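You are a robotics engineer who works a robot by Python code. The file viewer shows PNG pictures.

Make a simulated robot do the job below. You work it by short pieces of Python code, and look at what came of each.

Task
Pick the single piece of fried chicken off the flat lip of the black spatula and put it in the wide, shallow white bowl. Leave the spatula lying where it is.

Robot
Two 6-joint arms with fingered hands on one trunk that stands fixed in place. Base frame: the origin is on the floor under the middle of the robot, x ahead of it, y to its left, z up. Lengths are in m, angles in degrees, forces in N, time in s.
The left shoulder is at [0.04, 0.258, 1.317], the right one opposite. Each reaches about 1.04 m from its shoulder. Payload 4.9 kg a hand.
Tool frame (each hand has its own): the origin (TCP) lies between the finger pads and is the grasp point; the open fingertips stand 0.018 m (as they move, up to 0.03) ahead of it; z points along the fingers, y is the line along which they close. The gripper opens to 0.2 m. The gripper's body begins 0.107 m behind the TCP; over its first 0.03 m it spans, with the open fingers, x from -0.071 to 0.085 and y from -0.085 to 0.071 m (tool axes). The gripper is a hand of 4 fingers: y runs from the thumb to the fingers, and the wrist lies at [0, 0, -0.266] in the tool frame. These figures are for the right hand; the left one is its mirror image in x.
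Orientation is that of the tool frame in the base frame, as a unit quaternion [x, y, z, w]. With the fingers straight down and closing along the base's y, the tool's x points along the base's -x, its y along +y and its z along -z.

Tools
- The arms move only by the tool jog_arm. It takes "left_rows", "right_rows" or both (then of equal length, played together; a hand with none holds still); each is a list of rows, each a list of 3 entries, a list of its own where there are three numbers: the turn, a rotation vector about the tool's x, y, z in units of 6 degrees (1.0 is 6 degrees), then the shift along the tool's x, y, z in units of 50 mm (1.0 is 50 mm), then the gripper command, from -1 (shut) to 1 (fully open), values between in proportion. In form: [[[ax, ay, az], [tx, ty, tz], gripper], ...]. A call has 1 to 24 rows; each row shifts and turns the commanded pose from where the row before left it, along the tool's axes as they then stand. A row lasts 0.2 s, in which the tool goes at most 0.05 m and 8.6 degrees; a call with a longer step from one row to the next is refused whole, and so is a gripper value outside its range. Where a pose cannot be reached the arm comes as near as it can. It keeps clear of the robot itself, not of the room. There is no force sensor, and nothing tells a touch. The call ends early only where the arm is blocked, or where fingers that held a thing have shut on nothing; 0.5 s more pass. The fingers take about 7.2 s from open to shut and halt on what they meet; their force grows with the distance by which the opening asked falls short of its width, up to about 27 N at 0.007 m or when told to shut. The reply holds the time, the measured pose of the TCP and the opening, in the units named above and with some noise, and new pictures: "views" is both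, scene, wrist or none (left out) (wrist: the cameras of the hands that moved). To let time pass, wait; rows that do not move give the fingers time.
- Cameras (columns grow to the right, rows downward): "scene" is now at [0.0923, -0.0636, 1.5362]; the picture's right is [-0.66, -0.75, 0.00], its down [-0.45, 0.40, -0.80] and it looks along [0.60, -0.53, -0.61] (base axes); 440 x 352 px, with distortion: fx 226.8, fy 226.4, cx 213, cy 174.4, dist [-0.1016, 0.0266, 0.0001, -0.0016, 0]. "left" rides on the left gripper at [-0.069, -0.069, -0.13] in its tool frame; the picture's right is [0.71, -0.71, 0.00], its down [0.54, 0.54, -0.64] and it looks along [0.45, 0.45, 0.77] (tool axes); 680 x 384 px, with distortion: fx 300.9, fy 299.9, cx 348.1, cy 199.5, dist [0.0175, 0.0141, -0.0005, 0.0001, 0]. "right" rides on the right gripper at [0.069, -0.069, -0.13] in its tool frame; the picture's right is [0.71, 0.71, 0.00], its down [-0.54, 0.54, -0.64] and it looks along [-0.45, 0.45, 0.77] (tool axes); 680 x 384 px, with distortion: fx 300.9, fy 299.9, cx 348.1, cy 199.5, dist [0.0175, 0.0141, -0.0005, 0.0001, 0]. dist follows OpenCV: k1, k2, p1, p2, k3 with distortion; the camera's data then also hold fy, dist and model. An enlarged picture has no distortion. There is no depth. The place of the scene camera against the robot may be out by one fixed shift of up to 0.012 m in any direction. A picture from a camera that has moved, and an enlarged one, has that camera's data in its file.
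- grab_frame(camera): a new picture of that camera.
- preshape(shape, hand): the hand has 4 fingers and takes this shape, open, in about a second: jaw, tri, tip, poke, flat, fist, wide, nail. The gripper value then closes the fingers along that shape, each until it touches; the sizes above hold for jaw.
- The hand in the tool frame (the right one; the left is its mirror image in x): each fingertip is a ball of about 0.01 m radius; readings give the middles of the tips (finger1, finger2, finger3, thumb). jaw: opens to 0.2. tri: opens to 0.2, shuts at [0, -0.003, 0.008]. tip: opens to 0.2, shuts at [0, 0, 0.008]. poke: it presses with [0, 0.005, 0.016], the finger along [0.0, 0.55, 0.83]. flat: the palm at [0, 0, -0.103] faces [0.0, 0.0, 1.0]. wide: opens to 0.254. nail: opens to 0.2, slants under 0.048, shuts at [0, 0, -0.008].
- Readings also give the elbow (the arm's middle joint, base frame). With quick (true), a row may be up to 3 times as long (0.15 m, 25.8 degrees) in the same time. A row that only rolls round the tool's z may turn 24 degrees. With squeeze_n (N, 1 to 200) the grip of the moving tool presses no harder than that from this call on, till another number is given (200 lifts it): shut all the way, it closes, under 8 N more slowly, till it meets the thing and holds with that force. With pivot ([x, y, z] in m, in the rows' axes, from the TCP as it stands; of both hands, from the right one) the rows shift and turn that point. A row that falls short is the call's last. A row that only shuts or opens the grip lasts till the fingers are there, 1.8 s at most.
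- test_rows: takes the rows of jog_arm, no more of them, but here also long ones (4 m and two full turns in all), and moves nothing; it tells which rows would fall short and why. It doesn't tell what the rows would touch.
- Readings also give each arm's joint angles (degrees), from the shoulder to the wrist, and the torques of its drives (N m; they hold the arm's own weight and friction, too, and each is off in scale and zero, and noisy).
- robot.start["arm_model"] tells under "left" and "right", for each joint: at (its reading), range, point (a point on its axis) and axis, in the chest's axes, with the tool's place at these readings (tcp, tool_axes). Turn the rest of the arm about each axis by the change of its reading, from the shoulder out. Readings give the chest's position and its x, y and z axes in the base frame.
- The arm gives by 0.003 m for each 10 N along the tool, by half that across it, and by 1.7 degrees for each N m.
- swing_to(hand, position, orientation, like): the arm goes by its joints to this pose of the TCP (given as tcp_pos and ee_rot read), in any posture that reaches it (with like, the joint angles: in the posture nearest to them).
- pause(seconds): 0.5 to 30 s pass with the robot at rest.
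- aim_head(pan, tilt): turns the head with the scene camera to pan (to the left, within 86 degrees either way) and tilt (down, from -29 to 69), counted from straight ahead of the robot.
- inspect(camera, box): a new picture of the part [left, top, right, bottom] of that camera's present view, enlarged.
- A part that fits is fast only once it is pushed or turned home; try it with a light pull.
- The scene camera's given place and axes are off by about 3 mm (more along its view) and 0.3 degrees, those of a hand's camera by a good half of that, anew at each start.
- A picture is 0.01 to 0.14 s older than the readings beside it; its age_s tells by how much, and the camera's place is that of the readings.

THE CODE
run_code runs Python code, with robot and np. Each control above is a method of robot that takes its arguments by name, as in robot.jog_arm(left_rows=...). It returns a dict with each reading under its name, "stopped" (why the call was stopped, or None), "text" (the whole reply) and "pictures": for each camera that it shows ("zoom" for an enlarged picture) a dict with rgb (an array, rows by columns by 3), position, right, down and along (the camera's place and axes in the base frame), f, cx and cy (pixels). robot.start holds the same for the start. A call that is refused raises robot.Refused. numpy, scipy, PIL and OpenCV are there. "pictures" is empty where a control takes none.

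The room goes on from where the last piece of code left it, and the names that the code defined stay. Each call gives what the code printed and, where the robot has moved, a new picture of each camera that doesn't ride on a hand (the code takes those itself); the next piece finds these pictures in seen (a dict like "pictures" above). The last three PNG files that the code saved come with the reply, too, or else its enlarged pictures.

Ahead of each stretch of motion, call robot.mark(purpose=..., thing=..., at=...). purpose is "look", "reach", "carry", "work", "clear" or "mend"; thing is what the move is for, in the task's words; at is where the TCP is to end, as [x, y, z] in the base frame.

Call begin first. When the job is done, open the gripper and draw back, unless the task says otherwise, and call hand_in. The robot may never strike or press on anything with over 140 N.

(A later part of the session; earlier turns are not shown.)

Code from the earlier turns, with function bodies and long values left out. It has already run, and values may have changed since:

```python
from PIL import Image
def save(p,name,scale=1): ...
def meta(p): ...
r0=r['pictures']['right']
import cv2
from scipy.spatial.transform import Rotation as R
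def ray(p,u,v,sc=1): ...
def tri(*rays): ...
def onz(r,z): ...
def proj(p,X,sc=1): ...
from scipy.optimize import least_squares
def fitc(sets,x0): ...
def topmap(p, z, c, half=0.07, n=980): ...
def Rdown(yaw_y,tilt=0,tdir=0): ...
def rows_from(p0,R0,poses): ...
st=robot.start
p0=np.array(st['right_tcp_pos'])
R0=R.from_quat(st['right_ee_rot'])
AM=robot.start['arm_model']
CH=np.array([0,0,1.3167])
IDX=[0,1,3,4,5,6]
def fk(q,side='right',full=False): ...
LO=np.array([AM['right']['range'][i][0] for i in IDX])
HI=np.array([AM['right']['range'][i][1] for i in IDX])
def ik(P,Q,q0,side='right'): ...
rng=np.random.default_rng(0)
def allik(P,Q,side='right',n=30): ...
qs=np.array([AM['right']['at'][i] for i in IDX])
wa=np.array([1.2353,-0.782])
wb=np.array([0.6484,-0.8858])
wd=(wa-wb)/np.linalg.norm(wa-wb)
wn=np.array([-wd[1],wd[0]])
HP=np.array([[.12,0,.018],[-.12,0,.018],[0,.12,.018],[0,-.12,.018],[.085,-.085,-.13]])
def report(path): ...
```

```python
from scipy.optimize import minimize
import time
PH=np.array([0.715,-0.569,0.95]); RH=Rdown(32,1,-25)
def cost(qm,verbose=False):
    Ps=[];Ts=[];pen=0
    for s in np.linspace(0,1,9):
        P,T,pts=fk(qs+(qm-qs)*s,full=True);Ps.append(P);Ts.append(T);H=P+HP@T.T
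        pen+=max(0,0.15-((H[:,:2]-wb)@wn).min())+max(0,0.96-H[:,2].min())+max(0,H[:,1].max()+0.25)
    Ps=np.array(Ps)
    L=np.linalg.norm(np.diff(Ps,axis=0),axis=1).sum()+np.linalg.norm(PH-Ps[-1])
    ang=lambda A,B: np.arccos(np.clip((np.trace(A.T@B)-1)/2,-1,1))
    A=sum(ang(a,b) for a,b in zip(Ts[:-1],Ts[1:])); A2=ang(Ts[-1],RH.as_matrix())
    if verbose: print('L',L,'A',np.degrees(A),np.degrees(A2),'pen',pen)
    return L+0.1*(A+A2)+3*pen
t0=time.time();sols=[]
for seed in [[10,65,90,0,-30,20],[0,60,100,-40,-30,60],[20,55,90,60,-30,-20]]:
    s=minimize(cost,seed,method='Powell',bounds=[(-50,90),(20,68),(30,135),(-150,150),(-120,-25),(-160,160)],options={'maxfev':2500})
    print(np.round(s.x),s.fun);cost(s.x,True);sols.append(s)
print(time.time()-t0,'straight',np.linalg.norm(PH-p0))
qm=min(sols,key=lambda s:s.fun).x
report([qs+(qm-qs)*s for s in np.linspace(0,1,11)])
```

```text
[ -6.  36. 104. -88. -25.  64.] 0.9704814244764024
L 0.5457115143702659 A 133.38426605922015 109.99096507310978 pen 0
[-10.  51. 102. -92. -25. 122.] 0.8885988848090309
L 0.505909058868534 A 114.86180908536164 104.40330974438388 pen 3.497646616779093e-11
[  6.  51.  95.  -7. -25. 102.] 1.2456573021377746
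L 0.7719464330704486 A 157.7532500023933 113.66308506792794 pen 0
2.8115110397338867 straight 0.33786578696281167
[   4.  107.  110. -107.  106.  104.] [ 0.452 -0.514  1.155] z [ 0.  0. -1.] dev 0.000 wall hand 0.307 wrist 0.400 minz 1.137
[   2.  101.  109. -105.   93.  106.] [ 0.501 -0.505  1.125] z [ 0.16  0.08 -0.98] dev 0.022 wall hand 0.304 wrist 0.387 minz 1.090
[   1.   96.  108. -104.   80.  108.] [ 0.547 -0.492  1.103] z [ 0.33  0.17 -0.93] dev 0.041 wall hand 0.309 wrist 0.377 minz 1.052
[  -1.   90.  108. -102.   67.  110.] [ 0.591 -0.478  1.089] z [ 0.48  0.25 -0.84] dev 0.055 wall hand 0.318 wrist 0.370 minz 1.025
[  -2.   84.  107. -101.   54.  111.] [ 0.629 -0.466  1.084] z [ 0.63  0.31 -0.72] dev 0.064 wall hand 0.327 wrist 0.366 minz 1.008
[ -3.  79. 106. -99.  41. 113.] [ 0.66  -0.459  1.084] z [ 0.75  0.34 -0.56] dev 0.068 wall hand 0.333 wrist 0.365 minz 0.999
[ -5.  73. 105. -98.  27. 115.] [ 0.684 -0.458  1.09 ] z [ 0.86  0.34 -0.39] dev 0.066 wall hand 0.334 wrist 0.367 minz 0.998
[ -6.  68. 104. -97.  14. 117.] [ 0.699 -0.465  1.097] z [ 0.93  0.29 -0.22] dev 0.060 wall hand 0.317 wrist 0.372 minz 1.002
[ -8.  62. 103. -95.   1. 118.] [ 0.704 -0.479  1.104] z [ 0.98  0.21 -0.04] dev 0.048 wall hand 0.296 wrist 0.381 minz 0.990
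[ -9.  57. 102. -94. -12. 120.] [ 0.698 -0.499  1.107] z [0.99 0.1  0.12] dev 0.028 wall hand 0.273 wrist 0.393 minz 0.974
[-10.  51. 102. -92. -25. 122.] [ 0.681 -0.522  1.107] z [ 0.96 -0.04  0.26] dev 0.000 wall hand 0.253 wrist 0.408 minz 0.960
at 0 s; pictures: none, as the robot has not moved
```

```python
qH,e=ik(PH,RH,np.array([62,25,33,53,-121,-11.]));print(qH,e)
ang=lambda A,B: np.arccos(np.clip((np.trace(A.T@B)-1)/2,-1,1))
def path(x,n1=7,n2=12):
    qm,a,b=x[:6],x[6:12],x[12:]
    p1=[qs+(qm-qs)*s for s in np.linspace(0,1,n1)]
    p2=[(1-s)**3*qm+3*s*(1-s)**2*a+3*s*s*(1-s)*b+s**3*qH for s in np.linspace(0,1,n2+1)[1:]]
    return p1,p2
def cost2(x,verbose=False):
    p1,p2=path(x);Ps=[];Ts=[];pen=0
    for q in p1+p2:
        P,T,pts=fk(q,full=True);Ps.append(P);Ts.append(T);H=P+HP@T.T
        pen+=max(0,0.15-((H[:,:2]-wb)@wn).min())**2+max(0,0.93-H[:,2].min())**2+max(0,H[:,1].max()+0.25)**2+max(0,pts[2][1]+0.40)**2
    for q in p2: pen+=(max(0,q[4]+25)/200)**2+(max(0,q[1]-68)/200)**2
    Ps=np.array(Ps)
    L=np.linalg.norm(np.diff(Ps,axis=0),axis=1).sum()
    As=[ang(a,b) for a,b in zip(Ts[:-1],Ts[1:])]
    J=np.linalg.norm(np.diff(np.radians(p1+p2),axis=0),axis=1)
    if verbose: print('L',L,'A',np.degrees(sum(As[:6])),np.degrees(sum(As[6:])),'J',J.sum(),'pen',pen)
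    return L+0.1*sum(As)+0.03*J.sum()+0.03*(J[6:]**2).sum()+100*pen
t0=time.time();sols=[]
for seed in [[10,65,90,0,-30,20],[0,60,100,-60,-30,90],[20,55,90,60,-30,-20]]:
    seed=np.array(seed,float); x0=np.r_[seed,seed+(qH-seed)/3,seed+(qH-seed)*2/3]
    bd=np.array([(-50,90),(20,68),(30,135),(-150,150),(-120,-25),(-160,160)]*3)/100
    s=minimize(lambda y:cost2(y*100),x0/100,method='L-BFGS-B',bounds=bd,options={'maxfun':3000}); s.x=s.x*100
    print(np.round(s.x),s.fun);cost2(s.x,True);sols.append(s)
print(time.time()-t0)
xb=min(sols,key=lambda s:s.fun).x
p1,p2=path(xb); report(p1); print(); report([p1[-1]]+p2)
```

```text
[  58.1368   26.3736   40.8811   57.6784 -125.1176   -8.1209] 4.921636516210533e-10
[ -23.   68.  101.  -88.  -25.  102.  -24.   67.  118.   33.  -25.   -8.
   15.   28.  133.   45. -115.   16.] 1.1032061329461857
L 0.45326461225696807 A 99.50107318087063 108.88636370777897 J 7.3787659047507415 pen 7.848707317175687e-06
[ -23.   68.  101.  -90.  -25.  102.  -25.   68.  117.   27.  -25.   -3.
   13.   32.  133.   52. -108.   10.] 1.1023686232119805
L 0.4528419666685906 A 99.05417746900098 108.34235226761584 J 7.408133826339478 pen 8.237099794922576e-06
[ -23.   68.  101.  -90.  -25.  102.  -25.   68.  118.   31.  -25.   -9.
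   14.   30.  133.   46. -112.   15.] 1.1026801736912533
L 0.45183999689441845 A 99.14385741016217 109.06601230843835 J 7.3974923952095875 pen 8.592605400982475e-06
20.148003101348877
[   4.  107.  110. -107.  106.  104.] [ 0.452 -0.514  1.155] z [ 0.  0. -1.] dev 0.000 wall hand 0.307 wrist 0.400 minz 1.137
[  -1.  100.  108. -104.   84.  104.] [ 0.525 -0.507  1.104] z [ 0.24  0.1  -0.97] dev 0.024 wall hand 0.293 wrist 0.381 minz 1.064
[  -5.   94.  107. -101.   62.  104.] [ 0.588 -0.494  1.069] z [ 0.47  0.2  -0.86] dev 0.046 wall hand 0.292 wrist 0.366 minz 1.006
[-10.  87. 105. -98.  41. 103.] [ 0.638 -0.487  1.051] z [ 0.68  0.26 -0.68] dev 0.060 wall hand 0.290 wrist 0.357 minz 0.966
[-14.  81. 104. -95.  19. 103.] [ 0.668 -0.494  1.044] z [ 0.85  0.27 -0.46] dev 0.059 wall hand 0.278 wrist 0.352 minz 0.944
[-18.  74. 102. -93.  -3. 103.] [ 0.674 -0.517  1.044] z [ 0.96  0.19 -0.21] dev 0.040 wall hand 0.253 wrist 0.353 minz 0.936
[-23.  68. 101. -90. -25. 102.] [ 0.653 -0.551  1.045] z [1.   0.06 0.03] dev 0.000 wall hand 0.218 wrist 0.360 minz 0.928

[-23.  68. 101. -90. -25. 102.] [ 0.653 -0.551  1.045] z [1.   0.06 0.03] dev 0.000 wall hand 0.218 wrist 0.360 minz 0.928
[-22.  67. 105. -62. -27.  78.] [ 0.654 -0.552  1.044] z [ 1.   -0.05 -0.01] dev 0.000 wall hand 0.220 wrist 0.387 minz 0.930
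[-21.  65. 108. -39. -31.  59.] [ 0.655 -0.551  1.044] z [ 0.99 -0.15 -0.06] dev 0.001 wall hand 0.226 wrist 0.413 minz 0.936
[-17.  62. 111. -18. -38.  43.] [ 0.656 -0.552  1.043] z [ 0.96 -0.24 -0.13] dev 0.001 wall hand 0.232 wrist 0.436 minz 0.940
[-13.  58. 113.  -1. -47.  31.] [ 0.657 -0.554  1.038] z [ 0.92 -0.32 -0.23] dev 0.001 wall hand 0.238 wrist 0.452 minz 0.938
[ -7.  54. 113.  14. -58.  22.] [ 0.66  -0.554  1.032] z [ 0.86 -0.37 -0.35] dev 0.001 wall hand 0.239 wrist 0.460 minz 0.934
[ -0.  49. 112.  26. -69.  15.] [ 0.666 -0.555  1.026] z [ 0.8  -0.38 -0.46] dev 0.001 wall hand 0.231 wrist 0.460 minz 0.931
[  8.  44. 108.  35. -80.   9.] [ 0.677 -0.557  1.02 ] z [ 0.72 -0.38 -0.58] dev 0.006 wall hand 0.220 wrist 0.451 minz 0.929
[ 17.  40. 101.  43. -92.   5.] [ 0.691 -0.563  1.014] z [ 0.63 -0.36 -0.69] dev 0.015 wall hand 0.207 wrist 0.433 minz 0.929
[  26.   35.   92.   49. -102.    2.] [ 0.707 -0.57   1.006] z [ 0.52 -0.32 -0.79] dev 0.025 wall hand 0.193 wrist 0.407 minz 0.929
[  36.   31.   79.   53. -112.   -1.] [ 0.722 -0.576  0.993] z [ 0.38 -0.25 -0.89] dev 0.032 wall hand 0.180 wrist 0.374 minz 0.930
[  47.   28.   62.   56. -120.   -4.] [ 0.728 -0.578  0.975] z [ 0.22 -0.15 -0.97] dev 0.027 wall hand 0.176 wrist 0.338 minz 0.930
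[  58.   26.   41.   58. -125.   -8.] [ 0.715 -0.569  0.95 ] z [ 0.02 -0.01 -1.  ] dev 0.000 wall hand 0.189 wrist 0.303 minz 0.930
at 0 s; pictures: none, as the robot has not moved
```

```python
PH=np.array([0.718,-0.570,0.94]); RH=Rdown(32,1,-25)
qH,e=ik(PH,RH,qH)
PM=np.array([0.62,-0.545,1.08])
def res(y):
    q=np.array([y[0],62,y[1],y[2],-32,y[3]]); P,T=fk(q)
    return np.r_[(P-PM)*10,0.1*R.from_matrix(R0.as_matrix().T@T).as_rotvec(),0.1*R.from_matrix(RH.as_matrix().T@T).as_rotvec()]
y=least_squares(res,[-20,105,-80,95]).x; qm=np.array([y[0],62,y[1],y[2],-32,y[3]])
report([qs+(qm-qs)*s for s in np.linspace(0,1,9)]); print('elbow',fk(qm,full=True)[2][2],'wrist',fk(qm,full=True)[2][4])
def ease(n,ramp=0.2):
    t=(np.arange(n)+0.5)/n; v=np.minimum(1,np.minimum(t,1-t)/ramp); return np.cumsum(v)/v.sum()
def phase2(Pm,Rm,bulge):
    out=[];rv=(RH*Rm.inv()).as_rotvec(); C=np.array([0.70,-0.566,1.04])
    for i,s in enumerate(ease(24,0.15)):
        P=(1-s)**2*Pm+2*s*(1-s)*C+s*s*PH
        Q=R.from_rotvec([0,0,-np.radians(bulge)*6.75*s*(1-s)**2])*R.from_rotvec(rv*s)*Rm
        out.append((P,Q,1-1.3*(i+1)/24))
    return out
Pm,Tm=fk(qm);Rm=R.from_matrix(Tm)
for b in [10,20]:
    q=qm.copy();print('bulge',b);Qp=Rm
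    for P,Q,g in phase2(Pm,Rm,b):
        q,e=ik(P,Q,q);print(np.round(q),'%.4f'%e,np.round(fk(q,full=True)[2][2],2),'%.1f'%np.degrees((Q*Qp.inv()).magnitude()),'minz %.3f'%(P+Q.apply(HP))[:,2].min());Qp=Q
```

```text
[   4.  107.  110. -107.  106.  104.] [ 0.452 -0.514  1.155] z [ 0.  0. -1.] dev 0.000 wall hand 0.307 wrist 0.400 minz 1.137
[   0.  101.  109. -104.   89.  106.] [ 0.51  -0.505  1.114] z [ 0.19  0.08 -0.98] dev 0.022 wall hand 0.300 wrist 0.386 minz 1.078
[  -3.   96.  108. -102.   72.  108.] [ 0.564 -0.491  1.084] z [ 0.38  0.17 -0.91] dev 0.043 wall hand 0.304 wrist 0.376 minz 1.032
[  -6.   90.  107. -100.   54.  109.] [ 0.61  -0.477  1.066] z [ 0.56  0.26 -0.79] dev 0.060 wall hand 0.312 wrist 0.368 minz 0.998
[ -9.  84. 106. -98.  37. 111.] [ 0.646 -0.47   1.058] z [ 0.72  0.3  -0.62] dev 0.070 wall hand 0.316 wrist 0.365 minz 0.978
[-12.  79. 105. -96.  20. 113.] [ 0.67  -0.472  1.058] z [ 0.85  0.3  -0.43] dev 0.072 wall hand 0.313 wrist 0.364 minz 0.970
[-15.  73. 104. -94.   3. 114.] [ 0.679 -0.485  1.062] z [ 0.94  0.25 -0.22] dev 0.063 wall hand 0.300 wrist 0.368 minz 0.972
[-18.  68. 103. -91. -15. 116.] [ 0.672 -0.509  1.067] z [ 0.99  0.14 -0.01] dev 0.039 wall hand 0.278 wrist 0.375 minz 0.948
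[-21.  62. 103. -89. -32. 118.] [ 0.646 -0.539  1.069] z [0.98 0.   0.18] dev 0.000 wall hand 0.251 wrist 0.387 minz 0.927
elbow [ 0.0069 -0.5876  1.1416] wrist [ 0.3846 -0.5397  1.0216]
bulge 10
[-21.  62. 103. -86. -32. 115.] 0.0000 [ 0.01 -0.59  1.14] 0.9 minz 0.928
[-22.  63. 104. -78. -31. 108.] 0.0000 [ 0.01 -0.59  1.15] 2.5 minz 0.931
[-22.  65. 106. -64. -31.  96.] 0.0000 [ 0.01 -0.6   1.16] 4.1 minz 0.936
[-21.  66. 109. -45. -31.  80.] 0.0000 [ 0.02 -0.6   1.17] 5.5 minz 0.943
[-19.  67. 110. -28. -33.  66.] 0.0000 [ 0.02 -0.6   1.17] 5.4 minz 0.950
[-17.  67. 111. -11. -35.  52.] 0.0000 [ 0.03 -0.6   1.17] 5.2 minz 0.959
[-13.  66. 111.   4. -38.  40.] 0.0000 [ 0.04 -0.6   1.16] 5.0 minz 0.961
[-10.  65. 110.  18. -42.  29.] 0.0000 [ 0.05 -0.6   1.15] 5.0 minz 0.957
[ -6.  62. 109.  30. -48.  20.] 0.0000 [ 0.06 -0.59  1.14] 4.9 minz 0.953
[ -1.  60. 108.  40. -54.  13.] 0.0000 [ 0.07 -0.58  1.13] 4.9 minz 0.949
[  3.  57. 105.  48. -62.   7.] 0.0000 [ 0.09 -0.57  1.11] 4.9 minz 0.945
[  8.  54. 103.  54. -69.   3.] 0.0000 [ 0.1  -0.56  1.1 ] 4.9 minz 0.942
[ 13.  50.  99.  59. -77.   1.] 0.0000 [ 0.13 -0.55  1.09] 4.9 minz 0.939
[ 18.  47.  96.  62. -85.  -1.] 0.0000 [ 0.15 -0.53  1.09] 4.9 minz 0.937
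[ 22.  44.  91.  65. -93.  -2.] 0.0000 [ 0.17 -0.52  1.08] 4.9 minz 0.934
[  27.   41.   87.   67. -100.   -3.] 0.0000 [ 0.2  -0.5   1.08] 4.9 minz 0.932
[  31.   38.   81.   68. -107.   -4.] 0.0000 [ 0.22 -0.49  1.08] 4.9 minz 0.930
[  36.   36.   75.   68. -113.   -4.] 0.0000 [ 0.25 -0.48  1.09] 4.9 minz 0.928
[  41.   33.   69.   67. -118.   -5.] 0.0000 [ 0.27 -0.46  1.1 ] 4.9 minz 0.927
[  46.   31.   61.   65. -121.   -6.] 0.0000 [ 0.29 -0.45  1.12] 4.9 minz 0.925
[  51.   29.   53.   62. -123.   -7.] 0.0000 [ 0.31 -0.44  1.13] 4.7 minz 0.923
[  55.   27.   46.   59. -123.   -8.] 0.0000 [ 0.33 -0.43  1.15] 3.4 minz 0.922
[  58.   26.   40.   56. -123.  -10.] 0.0000 [ 0.34 -0.42  1.17] 2.0 minz 0.921
[  59.   26.   38.   55. -122.  -10.] 0.0000 [ 0.34 -0.42  1.17] 0.7 minz 0.920
bulge 20
[-21.  62. 103. -85. -32. 114.] 0.0000 [ 0.01 -0.59  1.14] 1.2 minz 0.928
[-21.  62. 105. -74. -31. 102.] 0.0000 [ 0.01 -0.59  1.14] 3.5 minz 0.931
[-20.  61. 108. -56. -32.  85.] 0.0000 [ 0.01 -0.59  1.14] 5.4 minz 0.936
[-17.  59. 110. -35. -36.  65.] 0.0000 [ 0.01 -0.58  1.12] 6.8 minz 0.943
[-14.  57. 112. -18. -41.  50.] 0.0000 [ 0.02 -0.57  1.11] 6.3 minz 0.950
[-10.  54. 113.  -4. -47.  40.] 0.0000 [ 0.03 -0.56  1.1 ] 5.7 minz 0.959
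[ -6.  52. 113.   6. -53.  33.] 0.0000 [ 0.05 -0.55  1.09] 5.3 minz 0.961
[ -3.  51. 112.  16. -58.  28.] 0.0000 [ 0.06 -0.55  1.08] 5.0 minz 0.957
[  1.  50. 111.  24. -64.  23.] 0.0000 [ 0.07 -0.54  1.08] 4.9 minz 0.953
[  4.  49. 109.  32. -69.  20.] 0.0000 [ 0.09 -0.54  1.07] 4.9 minz 0.949
[  7.  48. 107.  39. -74.  16.] 0.0000 [ 0.1  -0.54  1.07] 4.9 minz 0.945
[ 11.  47. 104.  46. -79.  13.] 0.0000 [ 0.12 -0.53  1.07] 5.0 minz 0.942
[ 15.  46. 100.  52. -84.  10.] 0.0000 [ 0.14 -0.52  1.07] 5.0 minz 0.939
[ 19.  44.  97.  57. -90.   7.] 0.0000 [ 0.16 -0.52  1.07] 5.1 minz 0.937
[ 23.  42.  92.  61. -96.   4.] 0.0000 [ 0.18 -0.51  1.07] 5.1 minz 0.934
[  27.   40.   87.   64. -102.    2.] 0.0000 [ 0.2  -0.5   1.08] 5.1 minz 0.932
[  32.   38.   82.   66. -108.   -0.] 0.0000 [ 0.22 -0.49  1.08] 5.1 minz 0.930
[  36.   35.   76.   67. -113.   -2.] 0.0000 [ 0.25 -0.47  1.09] 5.1 minz 0.928
[  41.   33.   69.   67. -118.   -3.] 0.0000 [ 0.27 -0.46  1.1 ] 5.0 minz 0.927
[  45.   31.   61.   65. -121.   -5.] 0.0000 [ 0.29 -0.45  1.12] 4.9 minz 0.925
[  51.   29.   53.   62. -123.   -7.] 0.0000 [ 0.31 -0.44  1.13] 4.7 minz 0.923
[  55.   27.   46.   59. -123.   -8.] 0.0000 [ 0.33 -0.43  1.15] 3.4 minz 0.922
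[  58.   26.   40.   56. -123.  -10.] 0.0000 [ 0.34 -0.42  1.17] 2.0 minz 0.921
[  59.   26.   38.   55. -122.  -10.] 0.0000 [ 0.34 -0.42  1.17] 0.7 minz 0.920
at 0 s; pictures: none, as the robot has not moved
```

```python
robot.mark(purpose='reach',thing='piece of fried chicken',at=[0.722,-0.571,0.87])
like=[qm[0],qm[1],0,qm[2],qm[3],qm[4],qm[5]]
try:
    st=robot.swing_to(hand='right',position=Pm.tolist(),orientation=Rm.as_quat().tolist(),like=[float(v) for v in like]); print(st['text'])
    pc=np.array(st['right_tcp_pos']);Rc=R.from_quat(st['right_ee_rot'])
    print(pc-Pm,np.degrees((Rc*Rm.inv()).as_rotvec()))
    rows=rows_from(Pm,Rm,phase2(Pm,Rm,12))
    print(robot.test_rows(right_rows=rows)['text'])
except robot.Refused as ex: print('refused',ex)
```

```text
refused it found no way there; nothing moved
at 0 s; pictures: scene
```

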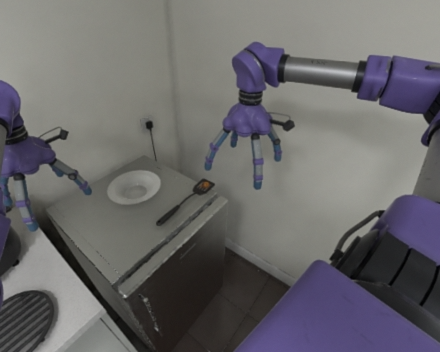

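```python
def T(poses,p=None,Q=None):
    try: return robot.test_rows(right_rows=rows_from(p0 if p is None else p,R0 if Q is None else Q,poses))['text'].split('\n')[0]
    except robot.Refused as ex: return 'refused '+str(ex)
print(T([(Pm,Rm,1)]))
print(T([(PH,RH,1)]))
poses=[]
for s in np.linspace(0,1,25)[1:]:
    P,M=fk(qs+(qm-qs)*s); poses.append((P,R.from_matrix(M),1))
for n in [6,10,14,18,21,24]: print(n,T(poses[:n]))
r=robot.test_rows(right_rows=rows_from(p0,R0,poses)); print({k:v for k,v in r.items() if k!='pictures'})
```

```text
right hand would fall short: row 1 (row 1: the arm can't take that pose from this posture; short by 0.205 m and 97.0 degrees; another posture of the arm reaches the last pose)
right hand would fall short: row 1 (row 1: joint 2 at its end (1 is at the shoulder); short by 0.1 m and 8.0 degrees; another posture of the arm reaches the last pose)
6 every row is in reach
10 every row is in reach
14 every row is in reach
18 every row is in reach
21 every row is in reach
24 every row is in reach
{'stopped': None, 'text': 'every row is in reach\nright fingertips at the last pose, as now bent (base frame): [[0.668, -0.464, 0.992], [0.641, -0.46, 1.144], [0.641, -0.614, 1.148], [0.668, -0.619, 0.996]]', 'every row is in reach': '', 'right fingertips at the last pose, as now bent (base frame)': [[0.668, -0.464, 0.992], [0.641, -0.46, 1.144], [0.641, -0.614, 1.148], [0.668, -0.619, 0.996]]}
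at 0 s; pictures: scene
```

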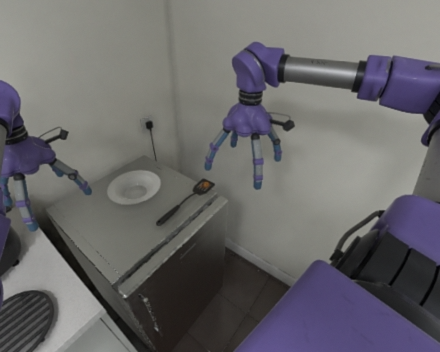

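```python
def ph1(n):
    out=[]
    for s in np.linspace(0,1,n+1)[1:]:
        P,M=fk(qs+(qm-qs)*s); out.append((P,R.from_matrix(M),1))
    return out
p2=phase2(Pm,Rm,12)
for n in [4,8,14,16]:
    print(n,T(ph1(n)+[p2[i] for i in [2,4,6,9,12,16,20,23]]))
```

```text
4 right hand would fall short: row 2, 3, 4, 5, 6, 7, 8, 9, 10, 11, 12 (row 2: the arm can't take that pose from this posture; short by 0.076 m and 23.0 degrees; another posture of the arm reaches the last pose)
8 every row is in reach
14 every row is in reach
16 every row is in reach
at 0 s; pictures: scene
```

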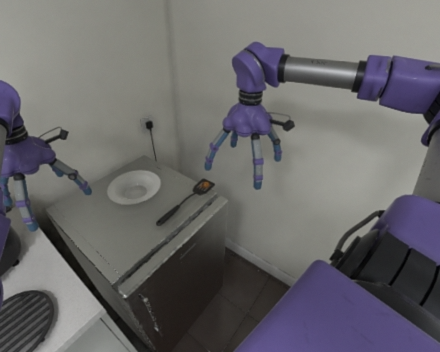

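```python
from scipy.interpolate import BSpline
NC=9
kn=np.r_[[0]*3,np.linspace(0,1,NC-2),[1]*3]
def spl(x): return BSpline(kn,np.vstack([qs,x.reshape(-1,6),qH]),3)
SS=np.linspace(0,1,31)
def res3(x):
    Q=spl(x)(SS);Ps=[];Ts=[];pen=[]
    for q in Q:
        P,M,pts=fk(q,full=True);Ps.append(P);Ts.append(M);H=P+HP@M.T
        pen+=[max(0,0.15-((H[:,:2]-wb)@wn).min()),max(0,0.92-H[:,2].min()),max(0,0.96-H[4,2]),max(0,pts[2][1]+0.40)]
    Rs=R.from_matrix(np.array(Ts)); dP=np.diff(Ps,axis=0)
    return np.r_[dP.ravel(),0.1*(Rs[1:]*Rs[:-1].inv()).as_rotvec().ravel(),0.035*np.radians(np.diff(Q,axis=0)).ravel(),0.1*np.radians(np.diff(Q,2,axis=0)).ravel(),3*np.array(pen)]
a,b=path(xb); allq=np.array(a+b)
x0=np.array([allq[i] for i in [1,3,6,8,11,15,17]]).ravel()
s=least_squares(res3,x0,max_nfev=30); SP=spl(s.x)
report(list(SP(np.linspace(0,1,25))))
```

```text
[   4.  107.  110. -107.  106.  104.] [ 0.452 -0.514  1.155] z [ 0.  0. -1.] dev 0.000 wall hand 0.307 wrist 0.400 minz 1.137
[   1.  107.  107. -101.  100.  103.] [ 0.472 -0.516  1.143] z [ 0.04  0.07 -1.  ] dev 0.004 wall hand 0.301 wrist 0.377 minz 1.115
[ -2. 107. 104. -95.  93. 101.] [ 0.491 -0.518  1.131] z [ 0.08  0.14 -0.99] dev 0.007 wall hand 0.297 wrist 0.356 minz 1.094
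[ -4. 106. 101. -89.  87.  99.] [ 0.51  -0.52   1.119] z [ 0.13  0.2  -0.97] dev 0.010 wall hand 0.293 wrist 0.337 minz 1.073
[ -7. 106.  98. -83.  81.  96.] [ 0.529 -0.522  1.107] z [ 0.18  0.27 -0.94] dev 0.013 wall hand 0.290 wrist 0.317 minz 1.051
[-10. 106.  95. -75.  74.  92.] [ 0.548 -0.524  1.095] z [ 0.24  0.34 -0.91] dev 0.016 wall hand 0.288 wrist 0.296 minz 1.030
[-14. 105.  93. -67.  68.  88.] [ 0.567 -0.527  1.083] z [ 0.31  0.4  -0.86] dev 0.019 wall hand 0.286 wrist 0.278 minz 1.008
[-17. 104.  90. -58.  61.  82.] [ 0.585 -0.53   1.072] z [ 0.39  0.45 -0.8 ] dev 0.021 wall hand 0.284 wrist 0.263 minz 0.989
[-21. 104.  89. -47.  54.  76.] [ 0.602 -0.531  1.06 ] z [ 0.47  0.48 -0.74] dev 0.024 wall hand 0.283 wrist 0.254 minz 0.971
[-24. 103.  89. -36.  46.  69.] [ 0.619 -0.531  1.048] z [ 0.55  0.49 -0.67] dev 0.026 wall hand 0.283 wrist 0.253 minz 0.954
[-27. 103.  90. -25.  37.  62.] [ 0.633 -0.531  1.036] z [ 0.64  0.47 -0.61] dev 0.028 wall hand 0.276 wrist 0.259 minz 0.940
[-29. 101.  92. -12.  28.  54.] [ 0.646 -0.533  1.026] z [ 0.73  0.42 -0.54] dev 0.029 wall hand 0.266 wrist 0.272 minz 0.929
[-29.  98.  95.   0.  18.  44.] [ 0.655 -0.537  1.019] z [ 0.81  0.34 -0.48] dev 0.027 wall hand 0.255 wrist 0.290 minz 0.923
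[-28.  93.  98.  13.   6.  34.] [ 0.66  -0.542  1.015] z [ 0.87  0.24 -0.44] dev 0.026 wall hand 0.244 wrist 0.315 minz 0.920
[-24.  87. 102.  25.  -6.  23.] [ 0.662 -0.545  1.012] z [ 0.89  0.12 -0.43] dev 0.023 wall hand 0.237 wrist 0.341 minz 0.920
[-18.  79. 105.  37. -20.  13.] [ 0.663 -0.547  1.009] z [ 0.89  0.03 -0.46] dev 0.022 wall hand 0.234 wrist 0.365 minz 0.920
[-11.  71. 106.  47. -35.   5.] [ 0.665 -0.547  1.006] z [ 0.86 -0.04 -0.52] dev 0.020 wall hand 0.231 wrist 0.381 minz 0.920
[ -3.  64. 105.  55. -52.  -1.] [ 0.67  -0.552  1.001] z [ 0.8  -0.09 -0.6 ] dev 0.018 wall hand 0.224 wrist 0.384 minz 0.920
[  6.  56. 101.  61. -68.  -5.] [ 0.677 -0.557  0.994] z [ 0.72 -0.1  -0.69] dev 0.016 wall hand 0.215 wrist 0.379 minz 0.920
[ 15.  48.  95.  65. -84.  -8.] [ 0.686 -0.561  0.987] z [ 0.62 -0.1  -0.78] dev 0.016 wall hand 0.208 wrist 0.368 minz 0.920
[ 24.  42.  87.  68. -98.  -8.] [ 0.695 -0.563  0.979] z [ 0.51 -0.08 -0.86] dev 0.016 wall hand 0.203 wrist 0.354 minz 0.920
[  33.   37.   78.   68. -110.   -8.] [ 0.704 -0.566  0.97 ] z [ 0.38 -0.06 -0.92] dev 0.014 wall hand 0.198 wrist 0.340 minz 0.920
[  41.   32.   67.   66. -118.   -8.] [ 0.711 -0.569  0.959] z [ 0.26 -0.05 -0.97] dev 0.011 wall hand 0.192 wrist 0.325 minz 0.920
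[  50.   29.   54.   62. -122.   -9.] [ 0.716 -0.571  0.949] z [ 0.13 -0.03 -0.99] dev 0.006 wall hand 0.188 wrist 0.312 minz 0.920
[  59.   26.   38.   55. -122.  -10.] [ 0.718 -0.57   0.94 ] z [ 0.02 -0.01 -1.  ] dev 0.000 wall hand 0.187 wrist 0.302 minz 0.920
at 0 s; pictures: none, as the robot has not moved
```

```python
def poses_at(ss):
    out=[]
    for s in ss:
        P,M=fk(SP(s)); out.append((P,R.from_matrix(M),1))
    return out
def jac(q):
    P,M=fk(q);J=[]
    for i in range(6):
        d=np.zeros(6);d[i]=0.01;P2,M2=fk(q+d);J.append(np.r_[P2-P,0.25*R.from_matrix(M2@M.T).as_rotvec()]/np.radians(0.01))
    return np.array(J).T
for s in np.linspace(0,1,25): J=jac(SP(s)); print('%.2f %.5f'%(s,np.linalg.det(J)),np.linalg.svd(J)[1][-2:])
for n in [16,20,23,24]:
    ps=poses_at(np.linspace(0,1,n+1)[1:]); rw=rows_from(p0,R0,ps)
    print(n,'max turn',max(np.linalg.norm(r[0]) for r in rw)*6,T(ps))
ps=poses_at(np.linspace(0,1,25)[1:])
for k in range(6):
    dp=rng.normal(0,0.002,3);dr=R.from_rotvec(rng.normal(0,0.005,3))
    print(dp,T([(P+dp,dr*Q,g) for P,Q,g in ps]))
```

```text
0.00 -0.00013 [0.1441 0.0235]
0.04 -0.00014 [0.139  0.0252]
0.08 -0.00015 [0.1342 0.0268]
0.12 -0.00016 [0.1298 0.0281]
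0.17 -0.00017 [0.1261 0.0289]
0.21 -0.00017 [0.1234 0.0289]
0.25 -0.00016 [0.122  0.0281]
0.29 -0.00015 [0.1215 0.0267]
0.33 -0.00014 [0.1217 0.0248]
0.38 -0.00012 [0.122  0.0225]
0.42 -0.00009 [0.1212 0.0191]
0.46 -0.00006 [0.1183 0.0139]
0.50 -0.00003 [0.1131 0.007 ]
0.54 -0.00000 [0.1032 0.001 ]
0.58 -0.00000 [0.0879 0.0014]
0.62 -0.00003 [0.077  0.0137]
0.67 -0.00009 [0.0751 0.037 ]
0.71 -0.00018 [0.0841 0.0604]
0.75 -0.00030 [0.1033 0.0743]
0.79 -0.00043 [0.1216 0.0854]
0.83 -0.00053 [0.1354 0.0967]
0.88 -0.00060 [0.1365 0.1056]
0.92 -0.00062 [0.134 0.099]
0.96 -0.00057 [0.1466 0.0747]
1.00 -0.00045 [0.1668 0.0465]
16 max turn 11.927272827807554 right hand would fall short: row 15, 16 (row 15: joint 2, 4 at its end (1 is at the shoulder); short by 0.015 m and 9.0 degrees; another posture of the arm reaches the last pose)
20 max turn 9.554240342636655 every row is in reach
23 max turn 8.313768395329989 every row is in reach
24 max turn 7.974223205906581 every row is in reach
[-0.0018  0.0009 -0.0064] every row is in reach
[-0.0033  0.0039 -0.0028] right hand would fall short: row 22, 23, 24 (row 22: joint 2, 4 at its end (1 is at the shoulder); short by 0.007 m and 4.0 degrees; another posture of the arm reaches the last pose)
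[-0.0007 -0.0002  0.0001] right hand would fall short: row 22, 23, 24 (row 22: joint 2, 4 at its end (1 is at the shoulder); short by 0.008 m and 4.0 degrees; another posture of the arm reaches the last pose)
[ 0.0009 -0.0028 -0.0043] right hand would fall short: row 17, 18, 19, 20, 21, 22, 23, 24 (row 17: joint 4 at its end (1 is at the shoulder); short by 0.003 m and 3.0 degrees; another posture of the arm reaches the last pose)
[-0.0015 -0.0014  0.001 ] right hand would fall short: row 22, 23, 24 (row 22: joint 2, 4 at its end (1 is at the shoulder); short by 0.008 m and 4.0 degrees; another posture of the arm reaches the last pose)
[ 0.0023 -0.0007  0.0021] every row is in reach
at 0 s; pictures: scene
```

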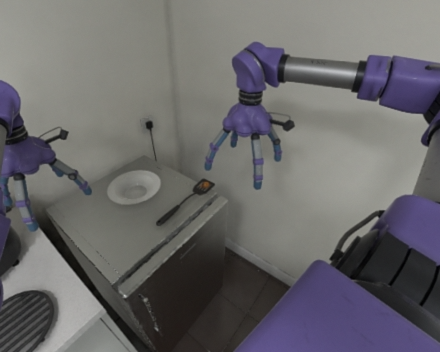

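```python
def fkJ(q):
    m=AM['right']; Rm_=np.eye(3); t=np.zeros(3); pts=[];axs=[]
    for k,i in enumerate(IDX):
        a=np.array(m['axis'][i]); a=a/np.linalg.norm(a); p=np.array(m['point'][i])
        pts.append(Rm_@p+t+CH);axs.append(Rm_@a)
        Ri=cv2.Rodrigues(a*np.radians(q[k]-m['at'][i]))[0]
        t=t+Rm_@(p-Ri@p); Rm_=Rm_@Ri
    P=Rm_@np.array(m['tcp'])+t+CH; M=Rm_@np.array(m['tool_axes']).T
    axs=np.array(axs);pts=np.array(pts)
    J=np.c_[np.cross(axs,P-pts),0.25*axs].T
    return P,M,pts,-np.sign(np.linalg.det(J))*np.linalg.svd(J,compute_uv=False)[-1]
print('first plan',[round(fkJ(qs+(qm-qs)*s)[3],4) for s in np.linspace(0,1,17)])
SS=np.linspace(0,1,41)
def res4(x,smin):
    Q=spl(x)(SS);Ps=[];Ts=[];pen=[]
    for q in Q:
        P,M,pts,sv=fkJ(q);Ps.append(P);Ts.append(M);H=P+HP@M.T
        pen+=[max(0,0.15-((H[:,:2]-wb)@wn).min()),max(0,0.92-H[:,2].min()),max(0,0.96-H[4,2]),max(0,pts[2][1]+0.40),5*max(0,smin-sv)]
    Rs=R.from_matrix(np.array(Ts)); dP=np.diff(Ps,axis=0)
    return np.r_[dP.ravel(),0.1*(Rs[1:]*Rs[:-1].inv()).as_rotvec().ravel(),0.035*np.radians(np.diff(Q,axis=0)).ravel(),0.15*np.radians(np.diff(Q,2,axis=0)).ravel(),3*np.array(pen)]
plans={}
for smin in [0.012,0.02]:
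    s=least_squares(res4,x0,args=(smin,),max_nfev=40); plans[smin]=spl(s.x); print(smin,s.cost)
    for u in np.linspace(0,1,17):
        q=plans[smin](u);P,M,pts,sv=fkJ(q);print(np.round(q),np.round(P,3),np.round(M[:,2],2),'%.4f'%sv,np.round(pts[2],2))
```

```text
first plan [np.float64(0.0235), np.float64(0.0198), np.float64(0.0161), np.float64(0.0125), np.float64(0.0087), np.float64(0.0046), np.float64(0.0001), np.float64(-0.0051), np.float64(-0.0109), np.float64(-0.0176), np.float64(-0.0243), np.float64(-0.0169), np.float64(-0.0038), np.float64(0.009), np.float64(0.0212), np.float64(0.0323), np.float64(0.0418)]
0.012 0.021086176969987006
[   4.  107.  110. -107.  106.  104.] [ 0.452 -0.514  1.155] [ 0.  0. -1.] 0.0235 [ 0.07 -0.62  1.43]
[  -0.  103.  108. -106.   83.  112.] [ 0.537 -0.527  1.124] [ 0.28  0.01 -0.96] 0.0194 [ 0.07 -0.62  1.4 ]
[ -12.  100.  106. -100.   42.  120.] [ 0.633 -0.517  1.076] [ 0.63  0.12 -0.77] 0.0191 [ 0.09 -0.63  1.37]
[-21.  94. 104. -93.   8. 123.] [ 0.673 -0.505  1.06 ] [ 0.85  0.23 -0.47] 0.0088 [ 0.08 -0.63  1.33]
[-22.  84. 103. -85.  -8. 117.] [ 0.676 -0.514  1.063] [ 0.95  0.21 -0.24] 0.0114 [ 0.06 -0.63  1.27]
[-20.  75. 104. -72. -11. 105.] [ 0.676 -0.52   1.065] [ 0.98  0.14 -0.13] 0.0167 [ 0.04 -0.62  1.22]
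[-18.  72. 105. -52. -13.  88.] [ 0.678 -0.524  1.062] [ 0.99  0.09 -0.13] 0.0159 [ 0.04 -0.61  1.2 ]
[-19.  75. 106. -26. -15.  69.] [ 0.677 -0.532  1.052] [ 0.98  0.05 -0.2 ] 0.0132 [ 0.04 -0.62  1.21]
[-18.  77. 106.   1. -18.  50.] [ 0.675 -0.54   1.042] [ 0.96  0.01 -0.3 ] 0.0128 [ 0.04 -0.62  1.23]
[-15.  75. 107.  23. -24.  34.] [ 0.676 -0.546  1.036] [ 0.93 -0.03 -0.37] 0.0197 [ 0.05 -0.62  1.21]
[ -9.  70. 105.  41. -33.  21.] [ 0.682 -0.553  1.032] [ 0.9  -0.05 -0.44] 0.0380 [ 0.05 -0.61  1.18]
[ -0.  62. 102.  54. -47.  12.] [ 0.693 -0.563  1.026] [ 0.84 -0.07 -0.53] 0.0649 [ 0.07 -0.59  1.14]
[ 11.  54.  96.  64. -66.   6.] [ 0.703 -0.573  1.015] [ 0.75 -0.07 -0.66] 0.0812 [ 0.11 -0.56  1.11]
[ 23.  46.  86.  69. -86.   2.] [ 0.714 -0.581  1.002] [ 0.62 -0.05 -0.79] 0.0932 [ 0.17 -0.53  1.09]
[  36.   38.   73.   69. -104.   -1.] [ 0.725 -0.586  0.984] [ 0.45 -0.02 -0.9 ] 0.1021 [ 0.24 -0.49  1.1 ]
[  48.   32.   56.   65. -116.   -5.] [ 0.728 -0.582  0.963] [ 0.24  0.   -0.97] 0.0815 [ 0.3  -0.45  1.13]
[  59.   26.   38.   55. -122.  -10.] [ 0.718 -0.57   0.94 ] [ 0.02 -0.01 -1.  ] 0.0465 [ 0.34 -0.42  1.17]
0.02 0.061982712657853836
[   4.  107.  110. -107.  106.  104.] [ 0.452 -0.514  1.155] [ 0.  0. -1.] 0.0235 [ 0.07 -0.62  1.43]
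[  -2.  106.  109. -103.   80.  104.] [ 0.535 -0.523  1.124] [ 0.27 -0.   -0.96] 0.0244 [ 0.08 -0.62  1.42]
[  -9.  107.  107. -100.   53.  104.] [ 0.612 -0.526  1.111] [ 0.53  0.03 -0.85] 0.0296 [ 0.09 -0.61  1.42]
[-15. 103. 105. -96.  27. 104.] [ 0.667 -0.516  1.1  ] [ 0.74  0.14 -0.65] 0.0265 [ 0.09 -0.62  1.39]
[-19.  93. 103. -91.   4. 102.] [ 0.686 -0.514  1.085] [ 0.89  0.22 -0.39] 0.0052 [ 0.08 -0.63  1.32]
[-22.  81. 102. -83. -14.  98.] [ 0.678 -0.53   1.073] [ 0.98  0.16 -0.13] 0.0199 [ 0.05 -0.63  1.25]
[-22.  72. 104. -71. -25.  88.] [ 0.667 -0.548  1.074] [1.   0.03 0.01] 0.0370 [ 0.03 -0.61  1.2 ]
[-19.  67. 106. -56. -30.  75.] [ 0.667 -0.556  1.084] [ 0.99 -0.1   0.06] 0.0425 [ 0.02 -0.6   1.17]
[-16.  64. 109. -38. -35.  60.] [ 0.67  -0.561  1.092] [ 0.98 -0.2   0.03] 0.0440 [ 0.03 -0.59  1.15]
[-13.  61. 110. -19. -42.  45.] [ 0.67  -0.571  1.083] [ 0.95 -0.31 -0.06] 0.0511 [ 0.03 -0.58  1.13]
[ -8.  56. 110.  -0. -52.  32.] [ 0.669 -0.586  1.059] [ 0.89 -0.41 -0.2 ] 0.0657 [ 0.04 -0.57  1.1 ]
[ -0.  50. 108.  16. -64.  21.] [ 0.672 -0.602  1.033] [ 0.8  -0.47 -0.38] 0.0838 [ 0.07 -0.54  1.08]
[ 10.  44. 101.  30. -79.  12.] [ 0.686 -0.611  1.015] [ 0.68 -0.47 -0.56] 0.0978 [ 0.12 -0.52  1.06]
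[ 23.  38.  92.  41. -93.   5.] [ 0.706 -0.61   1.003] [ 0.56 -0.41 -0.72] 0.1096 [ 0.18 -0.49  1.06]
[  35.   33.   78.   49. -106.   -1.] [ 0.724 -0.602  0.989] [ 0.41 -0.3  -0.86] 0.1148 [ 0.25 -0.46  1.08]
[  47.   29.   60.   53. -115.   -6.] [ 0.732 -0.59   0.967] [ 0.23 -0.16 -0.96] 0.0895 [ 0.3  -0.44  1.12]
[  59.   26.   38.   55. -122.  -10.] [ 0.718 -0.57   0.94 ] [ 0.02 -0.01 -1.  ] 0.0465 [ 0.34 -0.42  1.17]
at 0 s; pictures: none, as the robot has not moved
```

```python
from scipy import ndimage
g2=np.arange(65,116,2.);g6=np.arange(-45,46,2.)
for q4 in [70,103,125]:
  out=[]
  for q5 in range(-150,121,30):
    S=np.array([[fkJ([-20,a,q4,q5,b,50])[3] for b in g6] for a in g2]); best=-1
    for th in np.arange(-0.02,0.04,0.001):
        L,_=ndimage.label(S>th,np.ones((3,3)))
        if L[0,0] and L[0,0]==L[-1,-1]: best=th
    out.append((q5,round(float(best),3)))
  print(q4,out)
```

```text
70 [(-150, 0.0), (-120, 0.0), (-90, 0.001), (-60, 0.0), (-30, 0.0), (0, 0.0), (30, 0.0), (60, 0.0), (90, 0.001), (120, 0.0)]
103 [(-150, 0.0), (-120, 0.0), (-90, 0.001), (-60, 0.0), (-30, 0.0), (0, 0.0), (30, 0.0), (60, 0.0), (90, 0.001), (120, 0.0)]
125 [(-150, 0.0), (-120, 0.0), (-90, 0.001), (-60, 0.0), (-30, 0.0), (0, 0.0), (30, 0.0), (60, 0.0), (90, 0.001), (120, 0.0)]
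at 0 s; pictures: none, as the robot has not moved
```

```python
ps=ph1(16)+[p2[i] for i in [2,4,6,9,12,16,20,23]]
for k in range(8):
    dp=rng.normal(0,0.001,3);dr=R.from_rotvec(rng.normal(0,0.003,3))
    print(dp,T([(P+dp,dr*Q,g) for P,Q,g in ps])[:150])
for qc in [[-14,68,103,-80,-28,100],[-14,68,103,-50,-28,80],[-12,68,108,-20,-28,55]]:
    qc=np.array(qc,float); report([qs+(qc-qs)*s for s in np.linspace(0,1,7)]);print()
```

```text
[0.0004 0.0028 0.0022] right hand would fall short: row 10, 11, 12 (row 10: the arm can't take that pose from this posture; short by 0.005 m and 3.0 degrees; another posture
[0.0001 0.0002 0.0005] every row is in reach
[0.0014 0.0003 0.0005] right hand would fall short: row 10, 11, 12, 13 (row 10: the arm can't take that pose from this posture; short by 0.005 m and 3.0 degrees; another pos
[ 0.0004  0.0002 -0.0012] every row is in reach
[ 0.0007 -0.0001  0.0005] right hand would fall short: row 10, 11, 12 (row 10: the arm can't take that pose from this posture; short by 0.004 m and 3.0 degrees; another posture
[0.0012 0.0007 0.0002] right hand would fall short: row 10, 11, 12, 13, 14, 15, 16 (row 10: the arm can't take that pose from this posture; short by 0.005 m and 3.0 degrees;
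[ 0.0007 -0.0012  0.001 ] every row is in reach
[ 0.0006 -0.0008  0.0001] every row is in reach
[   4.  107.  110. -107.  106.  104.] [ 0.452 -0.514  1.155] z [ 0.  0. -1.] dev 0.000 wall hand 0.307 wrist 0.400 minz 1.137
[   1.  100.  109. -102.   84.  104.] [ 0.528 -0.497  1.117] z [ 0.26  0.12 -0.96] dev 0.047 wall hand 0.302 wrist 0.384 minz 1.075
[ -2.  94. 108. -98.  62. 103.] [ 0.598 -0.475  1.1  ] z [ 0.51  0.25 -0.82] dev 0.080 wall hand 0.310 wrist 0.372 minz 1.033
[ -5.  87. 107. -93.  39. 102.] [ 0.654 -0.463  1.104] z [ 0.73  0.32 -0.61] dev 0.093 wall hand 0.314 wrist 0.364 minz 1.016
[ -8.  81. 105. -89.  17. 101.] [ 0.691 -0.47   1.122] z [ 0.89  0.31 -0.33] dev 0.083 wall hand 0.301 wrist 0.361 minz 1.021
[-11.  74. 104. -84.  -6. 101.] [ 0.703 -0.5    1.143] z [ 0.98  0.21 -0.04] dev 0.051 wall hand 0.269 wrist 0.362 minz 1.032
[-14.  68. 103. -80. -28. 100.] [ 0.686 -0.546  1.157] z [0.98 0.02 0.22] dev 0.000 wall hand 0.221 wrist 0.369 minz 1.015

[   4.  107.  110. -107.  106.  104.] [ 0.452 -0.514  1.155] z [ 0.  0. -1.] dev 0.000 wall hand 0.307 wrist 0.400 minz 1.137
[  1. 100. 109. -97.  84. 100.] [ 0.521 -0.476  1.118] z [ 0.23  0.2  -0.95] dev 0.064 wall hand 0.324 wrist 0.384 minz 1.070
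[ -2.  94. 108. -88.  62.  96.] [ 0.587 -0.441  1.107] z [ 0.47  0.38 -0.8 ] dev 0.115 wall hand 0.351 wrist 0.372 minz 1.038
[ -5.  87. 107. -78.  39.  92.] [ 0.644 -0.428  1.116] z [ 0.69  0.46 -0.56] dev 0.140 wall hand 0.359 wrist 0.364 minz 1.034
[ -8.  81. 105. -69.  17.  88.] [ 0.686 -0.45   1.132] z [ 0.87  0.39 -0.29] dev 0.131 wall hand 0.332 wrist 0.361 minz 1.039
[-11.  74. 104. -59.  -6.  84.] [ 0.704 -0.508  1.137] z [ 0.98  0.18 -0.06] dev 0.083 wall hand 0.270 wrist 0.362 minz 1.026
[-14.  68. 103. -50. -28.  80.] [ 0.689 -0.588  1.119] z [ 0.99 -0.14  0.08] dev 0.000 wall hand 0.191 wrist 0.369 minz 0.990

[   4.  107.  110. -107.  106.  104.] [ 0.452 -0.514  1.155] z [ 0.  0. -1.] dev 0.000 wall hand 0.307 wrist 0.400 minz 1.137
[  1. 100. 110. -92.  84.  96.] [ 0.513 -0.449  1.124] z [ 0.21  0.28 -0.94] dev 0.077 wall hand 0.352 wrist 0.390 minz 1.068
[ -2.  94. 109. -78.  62.  88.] [ 0.573 -0.393  1.126] z [ 0.43  0.51 -0.74] dev 0.139 wall hand 0.401 wrist 0.384 minz 1.047
[ -4.  87. 109. -63.  39.  80.] [ 0.629 -0.372  1.15 ] z [ 0.65  0.6  -0.47] dev 0.171 wall hand 0.420 wrist 0.381 minz 1.064
[ -7.  81. 109. -49.  17.  71.] [ 0.676 -0.399  1.171] z [ 0.84  0.5  -0.2 ] dev 0.159 wall hand 0.394 wrist 0.383 minz 1.079
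[ -9.  74. 108. -34.  -6.  63.] [ 0.701 -0.467  1.162] z [ 0.97  0.23 -0.05] dev 0.100 wall hand 0.317 wrist 0.389 minz 1.048
[-12.  68. 108. -20. -28.  55.] [ 0.693 -0.554  1.11 ] z [ 0.99 -0.13 -0.06] dev 0.000 wall hand 0.232 wrist 0.399 minz 0.998
at 0 s; pictures: scene
```

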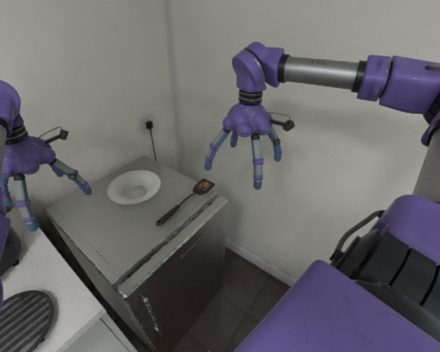

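```python
def swing(qc):
    global st,qm,Pm,Rm
    qc=np.array(qc,float);P,M=fk(qc);Q=R.from_matrix(M)
    try:
        st=robot.swing_to(hand='right',position=P.tolist(),orientation=Q.as_quat().tolist(),like=[float(v) for v in np.insert(qc,2,0)]); print(st['text'])
        qm,Pm,Rm=qc,P,Q; return True
    except robot.Refused as ex: print('refused',qc,P,ex); return False
robot.mark(purpose='reach',thing='piece of fried chicken',at=[0.722,-0.571,0.87])
swing([-14,66,104,-60,-28,88])
```

```text
refused [-14.  66. 104. -60. -28.  88.] [ 0.6857 -0.5649  1.128 ] it found no way there; nothing moved
at 0 s; pictures: scene
```

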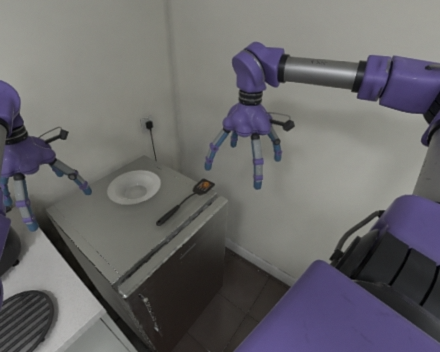

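```python
def res5(qc,w):
    Ps=[];pen=[]
    for s in np.linspace(0,1,15):
        P,M,pts=fk(qs+(qc-qs)*s,full=True);Ps.append(P);H=P+HP@M.T
        pen+=[max(0,0.15-((H[:,:2]-wb)@wn).min()),max(0,0.97-H[:,2].min())]
    Ps=np.array(Ps);d=Ps[-1]-Ps[0];L=np.linalg.norm(d);d/=L
    s=np.clip((Ps-Ps[0])@d,0,L);dev=np.linalg.norm(Ps-Ps[0]-s[:,None]*d,axis=1)
    return np.r_[30*np.array(pen),30*np.maximum(0,dev-w),30*np.maximum(0,min(Ps[0,2],Ps[-1,2])-0.01-Ps[:,2]),R.from_matrix(RH.as_matrix().T@M).as_rotvec(),3*(P-np.array([0.66,-0.55,1.05])),max(0,qc[4]+50)/3,max(0,qc[1]-60)/3]
for w in [0.12,0.17]:
    s=least_squares(res5,[-10,58,108,-20,-50,50],args=(w,)); qc=s.x; report([qs+(qc-qs)*u for u in np.linspace(0,1,9)]); print()
r=robot.inspect(camera='scene',box=[220,130,440,306]); z=r['pictures']['zoom']; im=cv2.resize(np.asarray(z['rgb']).astype(np.uint8),None,fx=3,fy=3,interpolation=cv2.INTER_CUBIC)
P,M,pts=fk(np.array([-14,66,104,-60,-28,88.]),full=True)
uv=[tuple(int(v) for v in proj(z,X,3)) for X in pts[2:]+[P]]
for a,b in zip(uv[:-1],uv[1:]): cv2.line(im,a,b,(255,0,0),2)
Image.fromarray(im).save('e.png')
```

```text
[   4.  107.  110. -107.  106.  104.] [ 0.452 -0.514  1.155] z [ 0.  0. -1.] dev 0.000 wall hand 0.307 wrist 0.400 minz 1.137
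[ -0. 101. 114. -93.  87.  98.] [ 0.479 -0.42   1.106] z [ 0.11  0.27 -0.96] dev 0.018 wall hand 0.386 wrist 0.422 minz 1.054
[ -4.  95. 119. -79.  67.  91.] [ 0.496 -0.323  1.091] z [ 0.22  0.55 -0.81] dev 0.024 wall hand 0.465 wrist 0.448 minz 1.011
[ -8.  89. 123. -66.  48.  84.] [ 0.511 -0.244  1.107] z [ 0.34  0.75 -0.57] dev 0.056 wall hand 0.532 wrist 0.476 minz 1.011
[-12.  83. 127. -52.  28.  78.] [ 0.528 -0.2    1.138] z [ 0.49  0.81 -0.31] dev 0.105 wall hand 0.593 wrist 0.507 minz 1.036
[-16.  78. 132. -38.   9.  71.] [ 0.548 -0.193  1.162] z [ 0.67  0.74 -0.11] dev 0.126 wall hand 0.633 wrist 0.538 minz 1.059
[-20.  72. 136. -25. -11.  64.] [ 0.562 -0.216  1.162] z [ 0.83  0.55 -0.03] dev 0.113 wall hand 0.586 wrist 0.568 minz 1.050
[-24.  66. 140. -11. -30.  58.] [ 0.561 -0.253  1.131] z [ 0.94  0.33 -0.09] dev 0.069 wall hand 0.536 wrist 0.597 minz 1.023
[-28.  60. 144.   2. -50.  51.] [ 0.534 -0.286  1.078] z [ 0.96  0.12 -0.27] dev 0.000 wall hand 0.502 wrist 0.624 minz 0.970

[   4.  107.  110. -107.  106.  104.] [ 0.452 -0.514  1.155] z [ 0.  0. -1.] dev 0.000 wall hand 0.307 wrist 0.400 minz 1.137
[  1. 101. 113. -91.  86.  96.] [ 0.486 -0.419  1.121] z [ 0.13  0.31 -0.94] dev 0.035 wall hand 0.386 wrist 0.414 minz 1.065
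[ -1.  95. 116. -75.  67.  87.] [ 0.515 -0.327  1.125] z [ 0.27  0.59 -0.76] dev 0.081 wall hand 0.456 wrist 0.431 minz 1.041
[ -4.  89. 119. -59.  47.  79.] [ 0.544 -0.261  1.157] z [ 0.41  0.77 -0.49] dev 0.129 wall hand 0.515 wrist 0.452 minz 1.061
[ -6.  83. 122. -43.  27.  71.] [ 0.575 -0.235  1.196] z [ 0.58  0.79 -0.21] dev 0.166 wall hand 0.561 wrist 0.475 minz 1.098
[ -9.  78. 126. -27.   7.  62.] [ 0.606 -0.248  1.217] z [ 0.75  0.66 -0.02] dev 0.173 wall hand 0.562 wrist 0.499 minz 1.101
[-11.  72. 129. -11. -12.  54.] [ 0.626 -0.284  1.202] z [0.9  0.44 0.01] dev 0.145 wall hand 0.503 wrist 0.523 minz 1.083
[-14.  66. 132.   5. -32.  45.] [ 0.626 -0.322  1.149] z [ 0.97  0.21 -0.11] dev 0.085 wall hand 0.455 wrist 0.548 minz 1.043
[-16.  60. 135.  21. -52.  37.] [ 0.596 -0.343  1.073] z [ 0.93  0.06 -0.35] dev 0.000 wall hand 0.436 wrist 0.572 minz 0.970
at 0 s; pictures: e.png
```

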